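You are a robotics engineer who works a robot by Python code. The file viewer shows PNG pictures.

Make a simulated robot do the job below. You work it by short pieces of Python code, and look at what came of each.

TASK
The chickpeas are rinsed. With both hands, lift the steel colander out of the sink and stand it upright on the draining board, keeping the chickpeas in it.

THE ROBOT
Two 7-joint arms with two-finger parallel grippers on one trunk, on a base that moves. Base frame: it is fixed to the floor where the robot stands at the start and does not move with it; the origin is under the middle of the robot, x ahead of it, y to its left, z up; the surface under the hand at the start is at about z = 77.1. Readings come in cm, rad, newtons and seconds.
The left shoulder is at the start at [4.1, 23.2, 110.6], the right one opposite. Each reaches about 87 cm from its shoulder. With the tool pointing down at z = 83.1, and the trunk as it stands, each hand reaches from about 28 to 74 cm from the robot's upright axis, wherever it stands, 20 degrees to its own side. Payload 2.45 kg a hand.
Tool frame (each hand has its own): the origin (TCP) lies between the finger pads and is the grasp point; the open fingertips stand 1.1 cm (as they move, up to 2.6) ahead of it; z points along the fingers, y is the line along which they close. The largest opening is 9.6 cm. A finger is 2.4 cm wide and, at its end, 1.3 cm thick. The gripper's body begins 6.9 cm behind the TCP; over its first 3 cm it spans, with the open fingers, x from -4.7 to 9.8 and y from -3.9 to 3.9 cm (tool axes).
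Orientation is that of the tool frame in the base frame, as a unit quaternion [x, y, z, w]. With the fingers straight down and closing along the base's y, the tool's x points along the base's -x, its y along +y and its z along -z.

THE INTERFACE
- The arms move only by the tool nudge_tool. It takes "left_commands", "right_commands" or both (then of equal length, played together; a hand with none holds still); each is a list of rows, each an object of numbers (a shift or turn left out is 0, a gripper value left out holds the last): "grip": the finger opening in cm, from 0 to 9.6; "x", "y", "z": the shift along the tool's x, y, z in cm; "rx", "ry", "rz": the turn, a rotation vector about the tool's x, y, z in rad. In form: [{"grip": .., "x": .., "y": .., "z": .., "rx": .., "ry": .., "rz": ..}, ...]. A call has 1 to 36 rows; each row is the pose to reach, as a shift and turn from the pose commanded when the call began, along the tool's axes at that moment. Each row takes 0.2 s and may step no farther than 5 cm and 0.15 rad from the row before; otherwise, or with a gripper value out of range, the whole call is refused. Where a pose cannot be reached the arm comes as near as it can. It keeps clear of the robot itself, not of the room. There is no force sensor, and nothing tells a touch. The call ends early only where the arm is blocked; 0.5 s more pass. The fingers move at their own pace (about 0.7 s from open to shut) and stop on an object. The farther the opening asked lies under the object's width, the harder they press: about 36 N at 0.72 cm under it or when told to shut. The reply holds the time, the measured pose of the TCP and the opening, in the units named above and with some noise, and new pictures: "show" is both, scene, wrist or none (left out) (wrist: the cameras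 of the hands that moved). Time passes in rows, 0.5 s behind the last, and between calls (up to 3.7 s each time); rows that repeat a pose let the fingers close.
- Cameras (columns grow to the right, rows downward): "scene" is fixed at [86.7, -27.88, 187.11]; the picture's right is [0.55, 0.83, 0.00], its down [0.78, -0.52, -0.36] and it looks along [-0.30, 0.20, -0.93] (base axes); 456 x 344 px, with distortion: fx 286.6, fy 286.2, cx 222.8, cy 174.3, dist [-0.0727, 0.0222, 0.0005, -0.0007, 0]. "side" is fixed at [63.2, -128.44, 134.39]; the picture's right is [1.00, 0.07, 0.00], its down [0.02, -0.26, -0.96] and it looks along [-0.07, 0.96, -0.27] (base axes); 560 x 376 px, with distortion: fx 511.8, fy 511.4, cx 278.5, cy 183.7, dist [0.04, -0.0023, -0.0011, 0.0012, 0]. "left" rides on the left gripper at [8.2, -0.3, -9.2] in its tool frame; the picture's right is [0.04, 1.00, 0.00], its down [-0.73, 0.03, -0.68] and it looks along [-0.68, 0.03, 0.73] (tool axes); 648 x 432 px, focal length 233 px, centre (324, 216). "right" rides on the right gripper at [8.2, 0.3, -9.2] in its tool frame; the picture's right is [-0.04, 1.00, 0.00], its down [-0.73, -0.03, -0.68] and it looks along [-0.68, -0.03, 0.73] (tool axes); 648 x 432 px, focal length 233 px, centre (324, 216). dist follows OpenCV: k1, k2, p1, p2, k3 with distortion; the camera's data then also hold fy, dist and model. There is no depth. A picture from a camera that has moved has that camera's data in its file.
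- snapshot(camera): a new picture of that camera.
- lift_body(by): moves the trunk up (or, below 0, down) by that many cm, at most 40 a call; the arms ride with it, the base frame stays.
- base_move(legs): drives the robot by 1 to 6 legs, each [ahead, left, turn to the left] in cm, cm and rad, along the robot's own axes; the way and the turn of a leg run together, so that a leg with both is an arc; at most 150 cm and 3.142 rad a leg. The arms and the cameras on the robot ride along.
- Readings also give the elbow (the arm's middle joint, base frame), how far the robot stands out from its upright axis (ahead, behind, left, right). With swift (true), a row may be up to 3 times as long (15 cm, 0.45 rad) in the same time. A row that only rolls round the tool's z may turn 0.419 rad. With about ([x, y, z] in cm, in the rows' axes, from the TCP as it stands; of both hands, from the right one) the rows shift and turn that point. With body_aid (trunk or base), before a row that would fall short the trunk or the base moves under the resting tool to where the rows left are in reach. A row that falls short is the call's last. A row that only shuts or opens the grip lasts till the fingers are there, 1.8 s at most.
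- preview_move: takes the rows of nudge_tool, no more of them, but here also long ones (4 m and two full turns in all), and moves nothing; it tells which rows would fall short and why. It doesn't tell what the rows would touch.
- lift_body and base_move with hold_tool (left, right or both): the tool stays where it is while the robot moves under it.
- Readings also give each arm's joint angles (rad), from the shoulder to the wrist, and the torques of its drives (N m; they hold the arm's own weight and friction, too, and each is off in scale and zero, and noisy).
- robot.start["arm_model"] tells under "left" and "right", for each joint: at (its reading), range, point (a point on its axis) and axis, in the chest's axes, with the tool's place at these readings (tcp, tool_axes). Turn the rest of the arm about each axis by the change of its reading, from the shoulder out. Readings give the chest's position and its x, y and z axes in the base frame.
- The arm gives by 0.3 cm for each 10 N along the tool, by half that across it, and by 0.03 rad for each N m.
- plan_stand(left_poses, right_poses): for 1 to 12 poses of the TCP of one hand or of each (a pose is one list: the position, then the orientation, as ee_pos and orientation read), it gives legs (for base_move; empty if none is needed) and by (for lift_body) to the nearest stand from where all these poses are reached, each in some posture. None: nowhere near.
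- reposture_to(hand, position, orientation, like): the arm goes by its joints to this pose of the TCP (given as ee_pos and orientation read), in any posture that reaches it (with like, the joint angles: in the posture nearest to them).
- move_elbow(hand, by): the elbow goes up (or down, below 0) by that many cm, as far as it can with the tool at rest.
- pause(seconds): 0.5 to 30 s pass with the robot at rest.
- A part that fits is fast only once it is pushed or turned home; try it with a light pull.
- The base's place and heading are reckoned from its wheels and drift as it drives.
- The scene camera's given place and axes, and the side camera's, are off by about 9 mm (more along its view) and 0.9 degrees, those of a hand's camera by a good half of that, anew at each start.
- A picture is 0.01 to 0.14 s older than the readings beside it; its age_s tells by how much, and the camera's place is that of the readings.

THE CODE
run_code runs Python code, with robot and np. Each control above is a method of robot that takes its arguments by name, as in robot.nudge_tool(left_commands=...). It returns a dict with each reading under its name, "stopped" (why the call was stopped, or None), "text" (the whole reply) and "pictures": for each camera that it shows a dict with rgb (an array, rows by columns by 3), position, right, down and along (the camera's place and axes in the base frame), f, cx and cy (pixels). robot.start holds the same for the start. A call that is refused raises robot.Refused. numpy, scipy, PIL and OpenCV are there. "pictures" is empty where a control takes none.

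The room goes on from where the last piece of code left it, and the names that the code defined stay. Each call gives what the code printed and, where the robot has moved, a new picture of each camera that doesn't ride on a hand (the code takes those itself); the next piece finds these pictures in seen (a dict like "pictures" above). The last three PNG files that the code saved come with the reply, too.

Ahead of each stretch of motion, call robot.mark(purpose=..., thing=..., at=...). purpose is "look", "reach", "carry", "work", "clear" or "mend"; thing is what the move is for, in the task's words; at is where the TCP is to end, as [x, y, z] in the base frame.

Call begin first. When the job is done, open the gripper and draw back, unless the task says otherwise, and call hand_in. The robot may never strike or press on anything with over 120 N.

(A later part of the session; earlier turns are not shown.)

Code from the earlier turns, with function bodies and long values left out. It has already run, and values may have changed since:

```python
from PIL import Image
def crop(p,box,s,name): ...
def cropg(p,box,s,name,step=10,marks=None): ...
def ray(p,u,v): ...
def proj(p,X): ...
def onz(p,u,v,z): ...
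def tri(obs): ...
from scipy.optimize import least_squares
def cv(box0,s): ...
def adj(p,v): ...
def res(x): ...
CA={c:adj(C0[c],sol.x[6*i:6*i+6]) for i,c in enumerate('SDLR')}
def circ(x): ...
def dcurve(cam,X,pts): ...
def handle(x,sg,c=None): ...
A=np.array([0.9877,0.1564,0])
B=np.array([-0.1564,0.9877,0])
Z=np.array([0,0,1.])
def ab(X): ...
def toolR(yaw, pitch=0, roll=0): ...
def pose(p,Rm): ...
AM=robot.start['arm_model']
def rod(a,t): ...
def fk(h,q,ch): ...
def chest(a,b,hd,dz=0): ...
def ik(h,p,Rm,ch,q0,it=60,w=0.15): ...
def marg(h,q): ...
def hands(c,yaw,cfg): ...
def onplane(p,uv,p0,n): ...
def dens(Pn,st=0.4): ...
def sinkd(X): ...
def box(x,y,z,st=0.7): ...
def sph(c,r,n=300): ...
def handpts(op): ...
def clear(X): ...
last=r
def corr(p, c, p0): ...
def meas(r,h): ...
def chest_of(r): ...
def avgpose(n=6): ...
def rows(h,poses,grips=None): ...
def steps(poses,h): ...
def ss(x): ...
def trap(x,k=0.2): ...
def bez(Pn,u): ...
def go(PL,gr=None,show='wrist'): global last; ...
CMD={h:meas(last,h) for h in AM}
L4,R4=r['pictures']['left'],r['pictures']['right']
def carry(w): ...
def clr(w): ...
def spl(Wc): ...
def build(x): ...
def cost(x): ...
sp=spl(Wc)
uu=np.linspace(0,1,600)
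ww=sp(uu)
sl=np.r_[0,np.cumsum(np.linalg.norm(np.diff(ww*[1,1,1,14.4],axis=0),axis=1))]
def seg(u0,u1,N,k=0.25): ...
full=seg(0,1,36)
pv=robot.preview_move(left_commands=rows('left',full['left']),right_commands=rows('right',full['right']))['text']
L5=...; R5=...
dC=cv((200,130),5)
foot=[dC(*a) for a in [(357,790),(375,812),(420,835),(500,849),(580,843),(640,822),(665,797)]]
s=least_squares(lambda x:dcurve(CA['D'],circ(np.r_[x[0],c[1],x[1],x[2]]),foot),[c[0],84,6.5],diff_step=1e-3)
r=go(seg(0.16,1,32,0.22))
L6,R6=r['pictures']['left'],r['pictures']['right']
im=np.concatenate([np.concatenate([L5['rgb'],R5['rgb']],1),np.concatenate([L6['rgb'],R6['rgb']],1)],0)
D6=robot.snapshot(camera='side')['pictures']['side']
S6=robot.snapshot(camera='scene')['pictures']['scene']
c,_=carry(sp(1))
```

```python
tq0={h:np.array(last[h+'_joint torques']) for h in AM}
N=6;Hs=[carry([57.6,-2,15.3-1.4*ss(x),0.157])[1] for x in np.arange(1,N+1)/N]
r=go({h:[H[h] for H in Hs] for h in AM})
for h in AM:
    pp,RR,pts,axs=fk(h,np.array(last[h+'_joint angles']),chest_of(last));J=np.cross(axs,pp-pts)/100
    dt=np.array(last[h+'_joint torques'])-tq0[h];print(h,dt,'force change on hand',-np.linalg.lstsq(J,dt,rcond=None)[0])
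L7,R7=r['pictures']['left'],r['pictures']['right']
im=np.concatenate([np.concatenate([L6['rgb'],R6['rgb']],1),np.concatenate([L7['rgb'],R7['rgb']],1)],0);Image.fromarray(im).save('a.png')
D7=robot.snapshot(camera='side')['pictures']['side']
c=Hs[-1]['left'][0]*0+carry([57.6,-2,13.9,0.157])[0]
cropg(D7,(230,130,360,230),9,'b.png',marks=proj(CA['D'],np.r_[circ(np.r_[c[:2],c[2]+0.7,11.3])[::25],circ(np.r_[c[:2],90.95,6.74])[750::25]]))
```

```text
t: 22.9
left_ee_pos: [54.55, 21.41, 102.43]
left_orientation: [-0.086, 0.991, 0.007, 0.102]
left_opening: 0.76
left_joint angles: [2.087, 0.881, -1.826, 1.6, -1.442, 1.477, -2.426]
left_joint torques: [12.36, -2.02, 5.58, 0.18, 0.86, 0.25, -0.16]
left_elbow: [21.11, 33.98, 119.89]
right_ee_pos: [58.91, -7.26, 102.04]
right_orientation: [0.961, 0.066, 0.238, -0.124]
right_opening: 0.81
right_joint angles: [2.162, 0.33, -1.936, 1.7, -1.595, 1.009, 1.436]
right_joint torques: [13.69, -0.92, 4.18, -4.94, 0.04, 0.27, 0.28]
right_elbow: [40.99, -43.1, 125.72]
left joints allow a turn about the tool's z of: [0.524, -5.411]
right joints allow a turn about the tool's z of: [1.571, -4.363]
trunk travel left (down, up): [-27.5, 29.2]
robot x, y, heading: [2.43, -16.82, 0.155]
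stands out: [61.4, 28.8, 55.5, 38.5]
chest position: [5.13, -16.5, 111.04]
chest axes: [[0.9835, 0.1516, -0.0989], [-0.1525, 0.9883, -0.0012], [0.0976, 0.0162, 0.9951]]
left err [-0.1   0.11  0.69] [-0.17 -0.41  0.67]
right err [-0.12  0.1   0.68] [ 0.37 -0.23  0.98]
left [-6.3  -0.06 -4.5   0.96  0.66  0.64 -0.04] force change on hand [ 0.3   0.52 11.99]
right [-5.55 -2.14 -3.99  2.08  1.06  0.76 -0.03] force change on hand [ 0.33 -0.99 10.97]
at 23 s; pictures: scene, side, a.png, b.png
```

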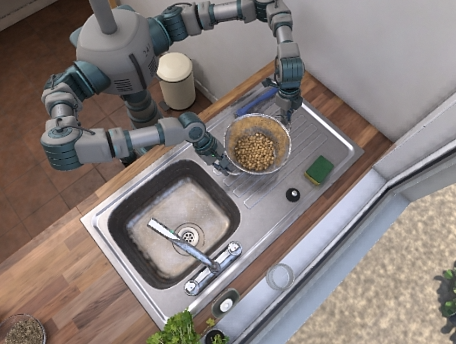

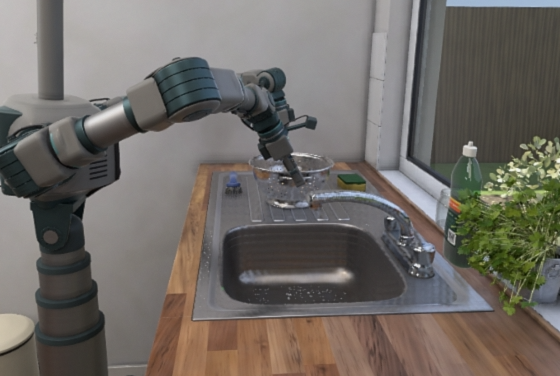

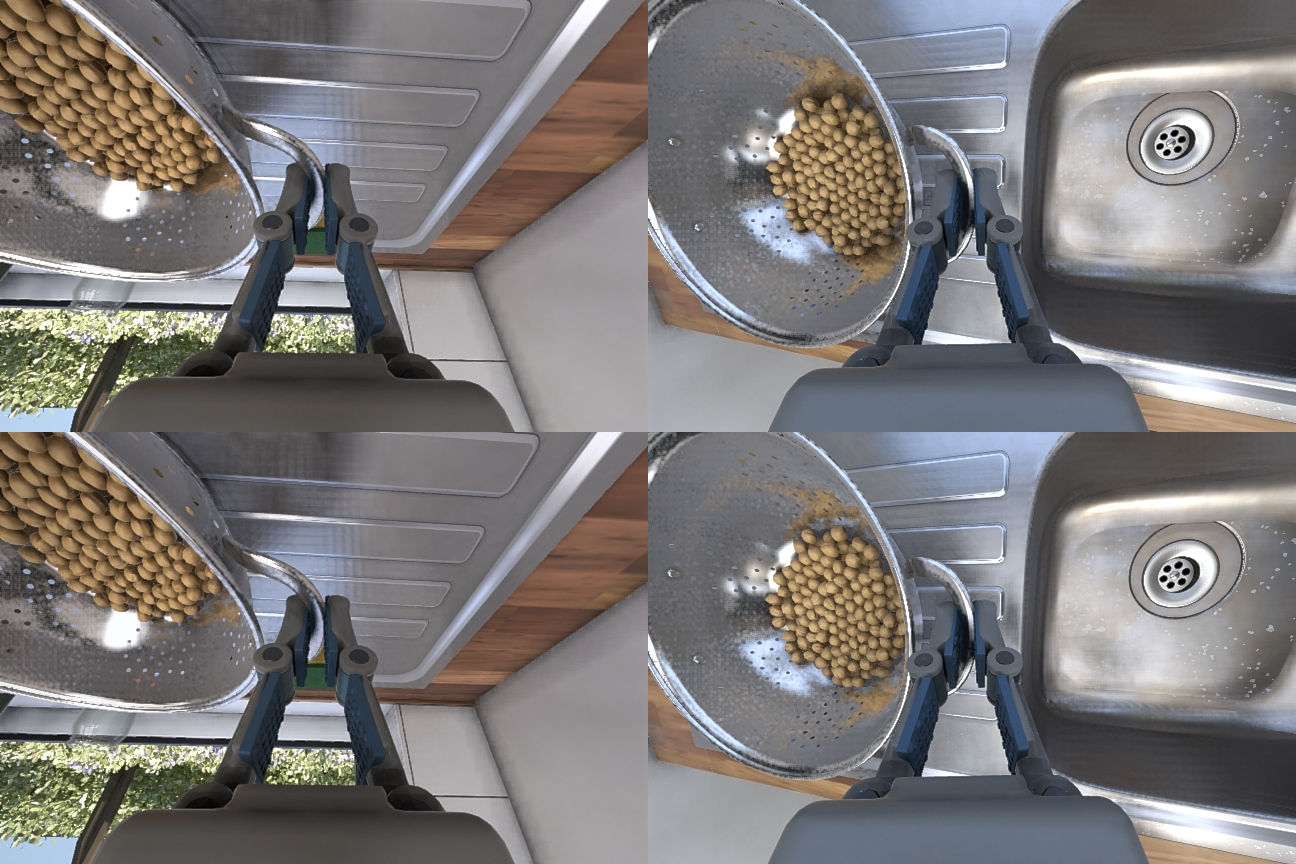

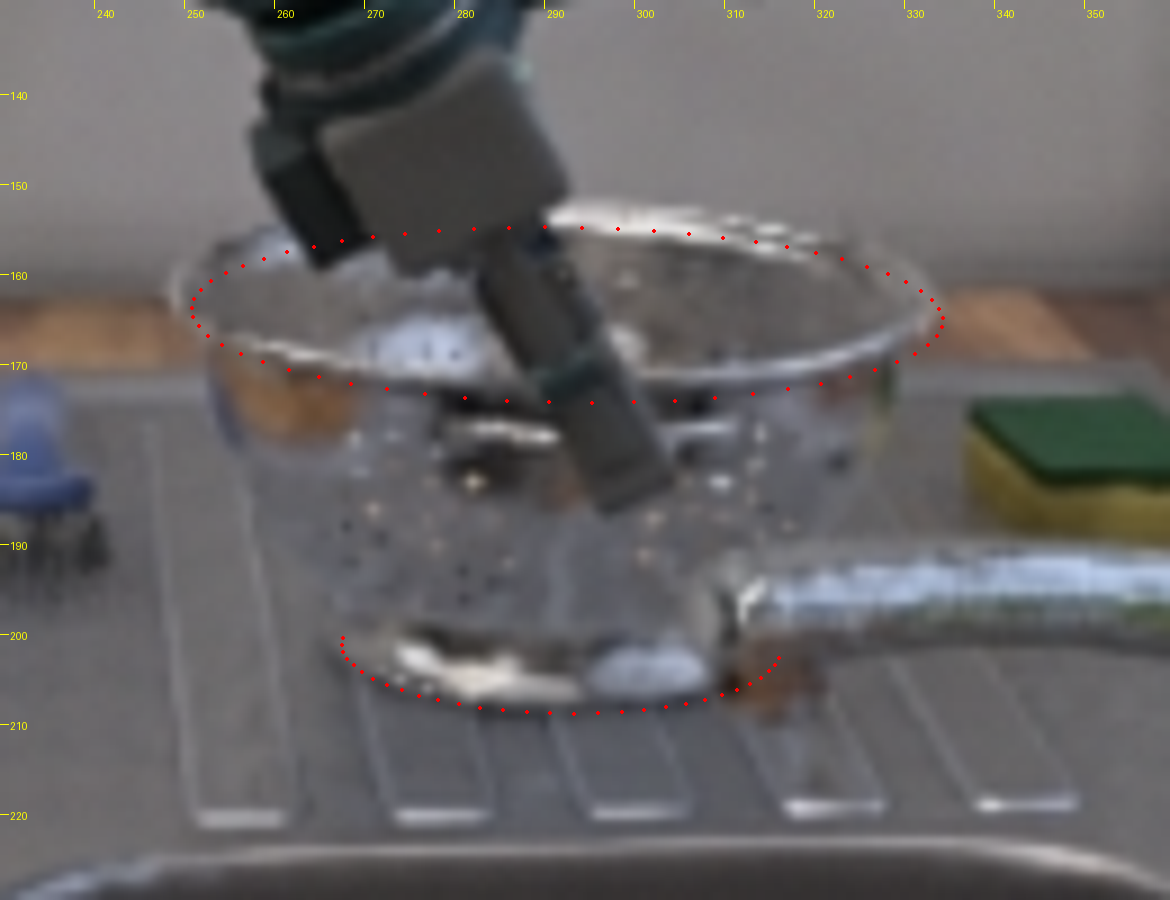

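```python
H=carry([57.6,-2,14.35,0.157])[1]
robot.mark(purpose='clear',thing='steel colander',at=[50.0,-13.0,116.0])
r=go({h:[H[h]] for h in AM},[2.0])
L8,R8=r['pictures']['left'],r['pictures']['right']
cropg(L8,(174,90,474,330),3,'a.png',step=20)
cropg(R8,(174,90,474,330),3,'b.png',step=20)
```

```text
t: 24.6
left_ee_pos: [54.67, 21.11, 102.19]
left_orientation: [-0.081, 0.992, 0.009, 0.099]
left_opening: 2.02
left_joint angles: [2.086, 0.876, -1.826, 1.606, -1.44, 1.482, -2.426]
left_joint torques: [17.36, -1.25, 9.05, -2.58, -0.4, -0.3, 0.11]
left_elbow: [21.38, 34.3, 120.0]
right_ee_pos: [59.2, -7.55, 101.88]
right_orientation: [0.962, 0.057, 0.24, -0.121]
right_opening: 2.01
right_joint angles: [2.166, 0.332, -1.937, 1.707, -1.6, 1.014, 1.457]
right_joint torques: [18.01, 0.34, 7.49, -5.26, -0.53, -0.12, -0.15]
right_elbow: [41.2, -42.97, 126.03]
left joints allow a turn about the tool's z of: [0.524, -5.411]
right joints allow a turn about the tool's z of: [1.571, -4.363]
trunk travel left (down, up): [-27.5, 29.2]
robot x, y, heading: [2.42, -16.83, 0.155]
stands out: [61.5, 28.8, 55.4, 38.5]
chest position: [5.26, -16.56, 110.86]
chest axes: [[0.9833, 0.1516, -0.101], [-0.1525, 0.9883, -0.0015], [0.0996, 0.0169, 0.9949]]
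left err [ 0.02 -0.19  0.  ] [ 0.09 -0.03  0.11]
right err [ 0.17 -0.19  0.07] [ 0.28 -0.32 -0.13]
at 25 s; pictures: scene, side, a.png, b.png
```

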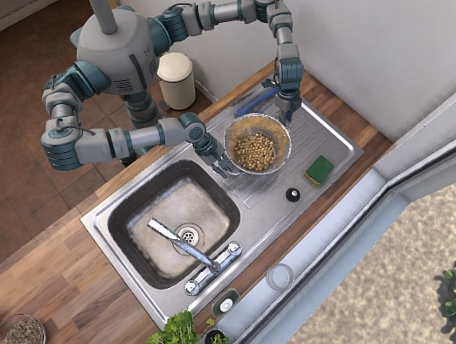

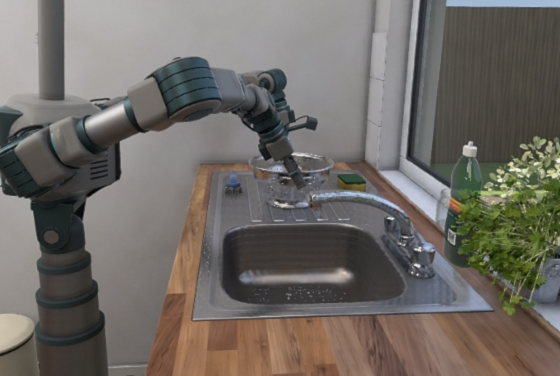

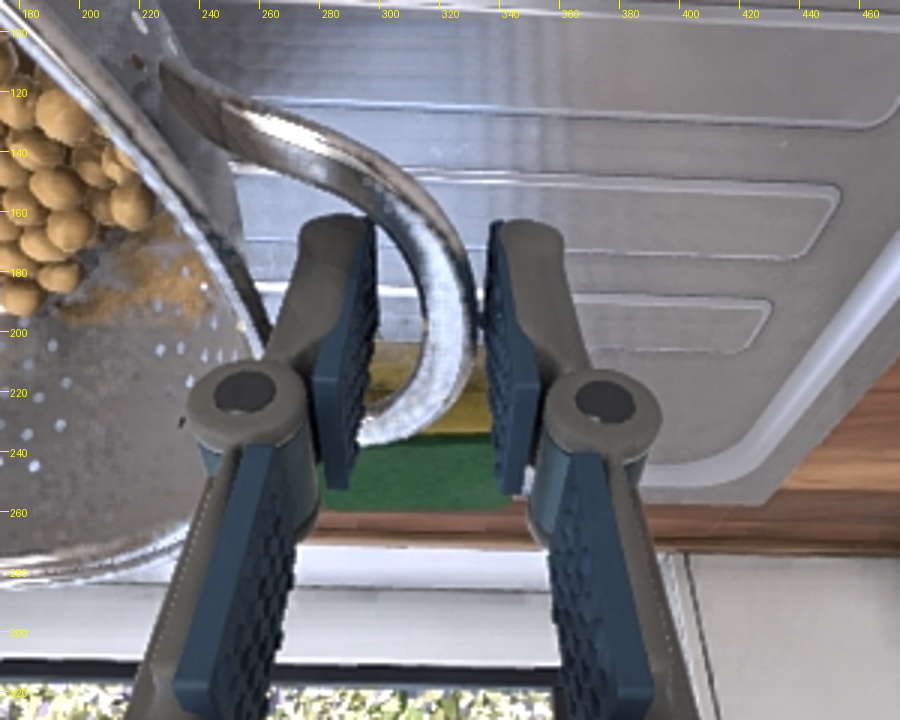

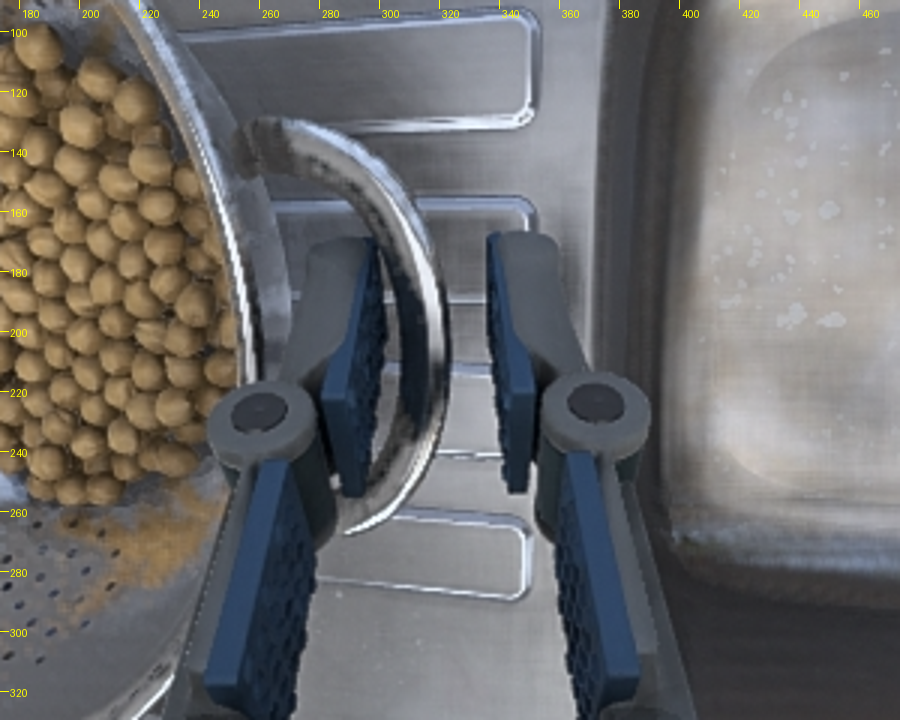

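```python
N=14;T=np.arange(1,N+1)/N;PL={}
for h,end in(('left',-7*A+3*B+14*Z),('right',-9*A-6*B+14*Z)):
    p0,Rm=CMD[h];z=Rm[:,2];o_=0.2*B
    PL[h]=[(bez([p0,p0-4*z+o_*2,p0-10*z+o_,p0+end],trap(x,0.3)),Rm) for x in T]
gr=np.where(T>0.55,2.0+7.6*np.clip((T-0.5)/0.4,0,1),2.0)
for h in PL: print(h,[np.round(CMD[h][1].T@(p-CMD[h][0]),1).tolist() for p,_ in PL[h]])
print(gr)
pv=robot.preview_move(left_commands=rows('left',PL['left'],gr),right_commands=rows('right',PL['right'],gr))['text'];print(pv)
if 'every row is in reach' in pv:
    robot.mark(purpose='clear',thing='steel colander',at=[float(v) for v in PL['right'][-1][0]])
    r=go(PL,gr)
    L9,R9=r['pictures']['left'],r['pictures']['right']
    Image.fromarray(np.concatenate([L9['rgb'],R9['rgb']],1)).save('a.png')
    D9=robot.snapshot(camera='side')['pictures']['side'];S9=robot.snapshot(camera='scene')['pictures']['scene']
    cropg(D9,(180,110,480,330),4,'b.png',step=20)
    cropg(S9,(80,60,380,344),4,'c.png',step=20)
```

```text
left [[-0.0, 0.0, -0.1], [0.0, 0.1, -0.6], [0.0, 0.1, -1.4], [0.0, 0.2, -2.5], [0.1, 0.3, -4.0], [0.3, 0.4, -5.5], [0.5, 0.6, -7.1], [0.9, 0.9, -8.8], [1.4, 1.2, -10.4], [2.1, 1.7, -12.0], [2.9, 2.2, -13.4], [3.5, 2.6, -14.4], [3.9, 2.9, -14.9], [4.1, 3.0, -15.1]]
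right [[-0.0, -0.0, -0.1], [-0.0, -0.1, -0.6], [-0.0, -0.1, -1.4], [-0.0, -0.1, -2.5], [-0.0, -0.1, -4.0], [-0.1, -0.0, -5.6], [-0.1, 0.1, -7.4], [-0.2, 0.4, -9.2], [-0.3, 0.9, -11.2], [-0.4, 1.4, -13.2], [-0.6, 2.0, -15.0], [-0.7, 2.5, -16.4], [-0.8, 2.8, -17.2], [-0.8, 2.9, -17.4]]
[2.   2.   2.   2.   2.   2.   2.   3.36 4.71 6.07 7.43 8.79 9.6  9.6 ]
every row is in reach
t: 27.7
left_ee_pos: [47.13, 22.97, 116.12]
left_orientation: [-0.08, 0.992, 0.006, 0.1]
left_opening: 9.56
left_joint angles: [2.351, 0.963, -1.738, 1.63, -1.286, 1.778, -2.459]
left_joint torques: [14.47, -3.91, 7.77, -3.25, -0.37, -0.24, 0.06]
left_elbow: [16.47, 35.28, 124.1]
right_ee_pos: [51.07, -14.77, 115.85]
right_orientation: [0.962, 0.059, 0.238, -0.121]
right_opening: 9.61
right_joint angles: [2.433, 0.559, -1.766, 1.904, -1.337, 1.26, 1.384]
right_joint torques: [14.71, -2.05, 6.74, -6.33, -0.45, -0.1, -0.13]
right_elbow: [34.85, -51.42, 131.31]
left joints allow a turn about the tool's z of: [0.524, -5.585]
right joints allow a turn about the tool's z of: [1.92, -4.363]
trunk travel left (down, up): [-27.5, 29.2]
robot x, y, heading: [2.42, -16.83, 0.155]
stands out: [53.1, 28.8, 57.1, 45.5]
chest position: [5.23, -16.54, 110.71]
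chest axes: [[0.9831, 0.1516, -0.1023], [-0.1525, 0.9883, -0.0012], [0.1009, 0.0168, 0.9948]]
left err [-0.14 -0.2  -0.07] [-0.23 -0.17 -0.04]
right err [-0.01 -0.07  0.04] [ 0.21 -0.13  0.12]
at 28 s; pictures: scene, side, a.png, b.png, c.png
```

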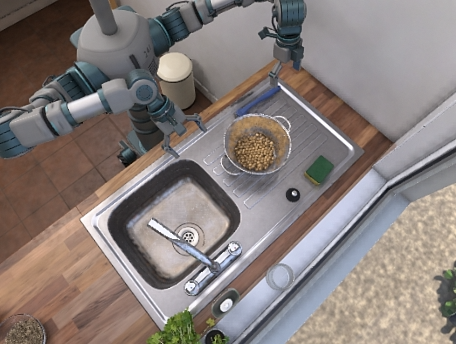

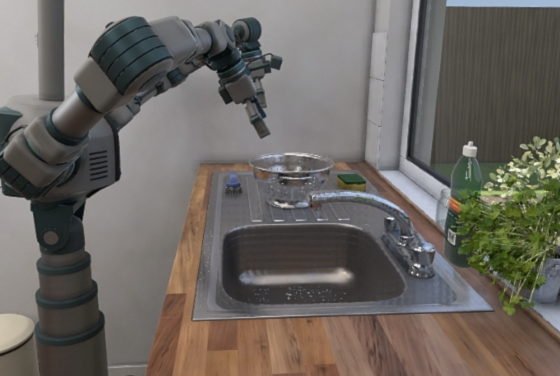

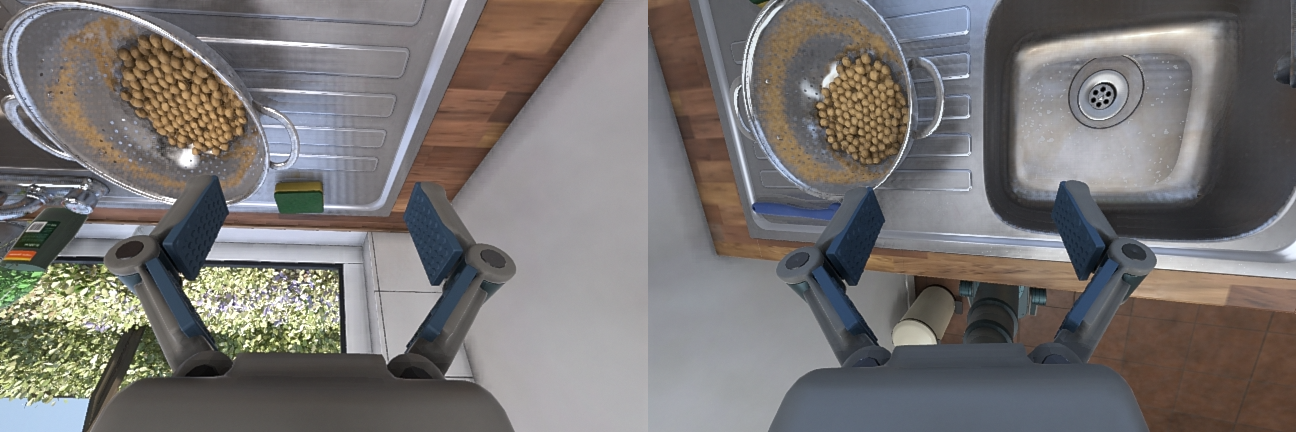

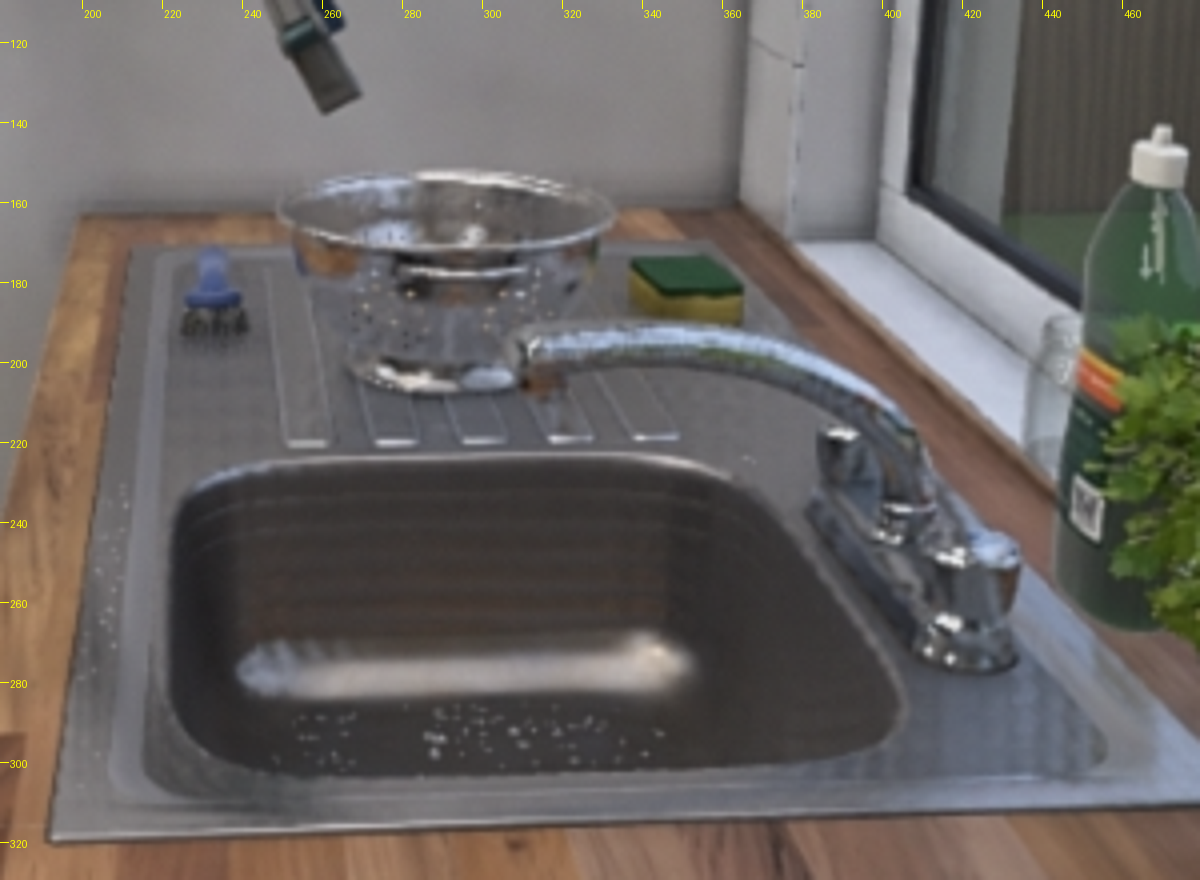

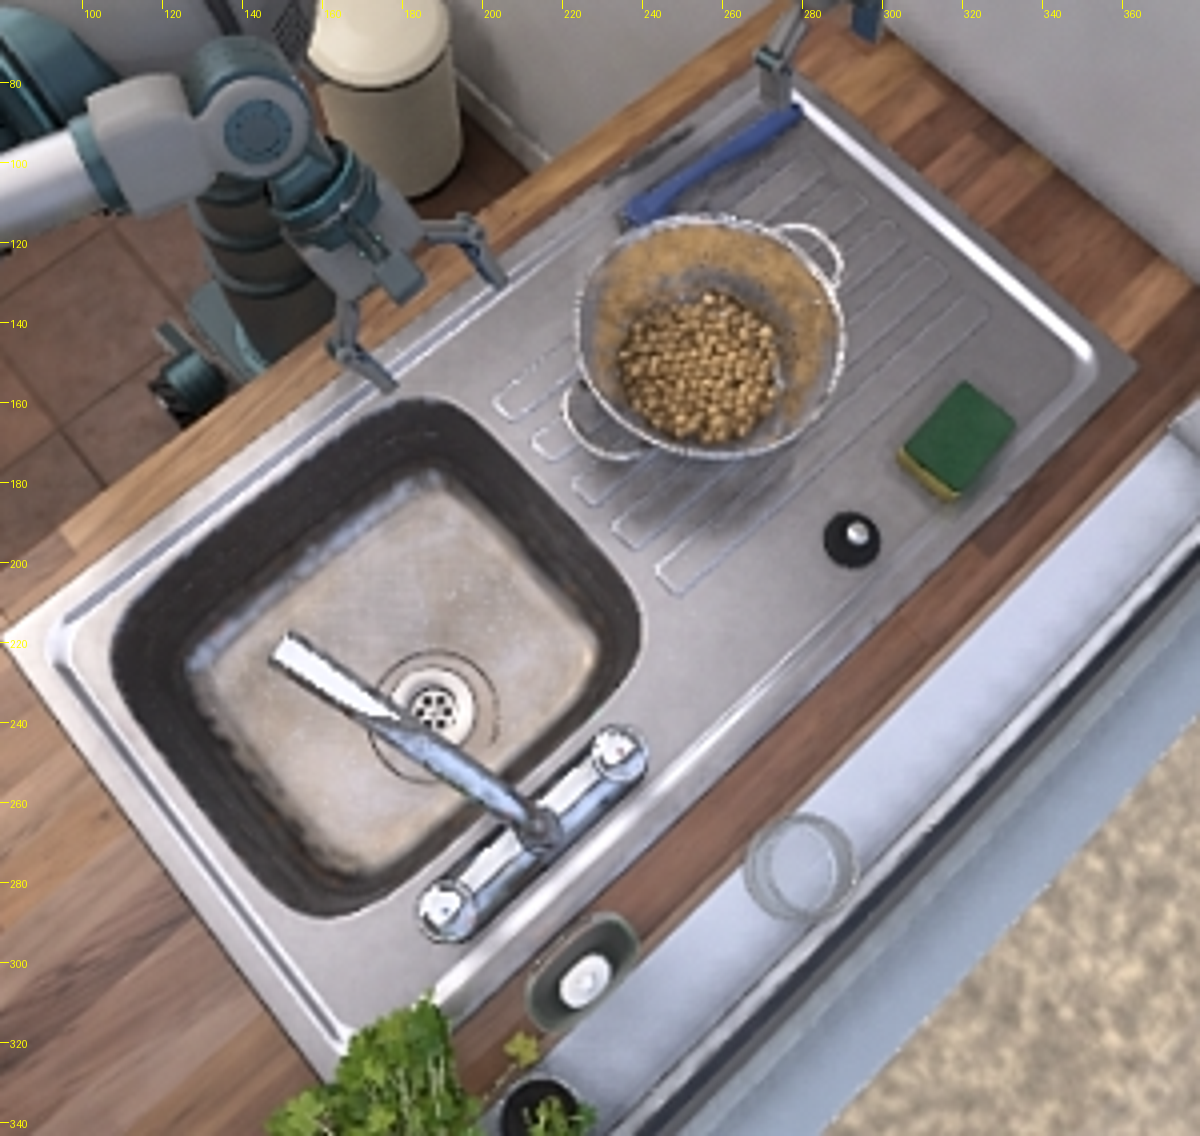

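Request:
hand_in()

```text
Handed in.
```

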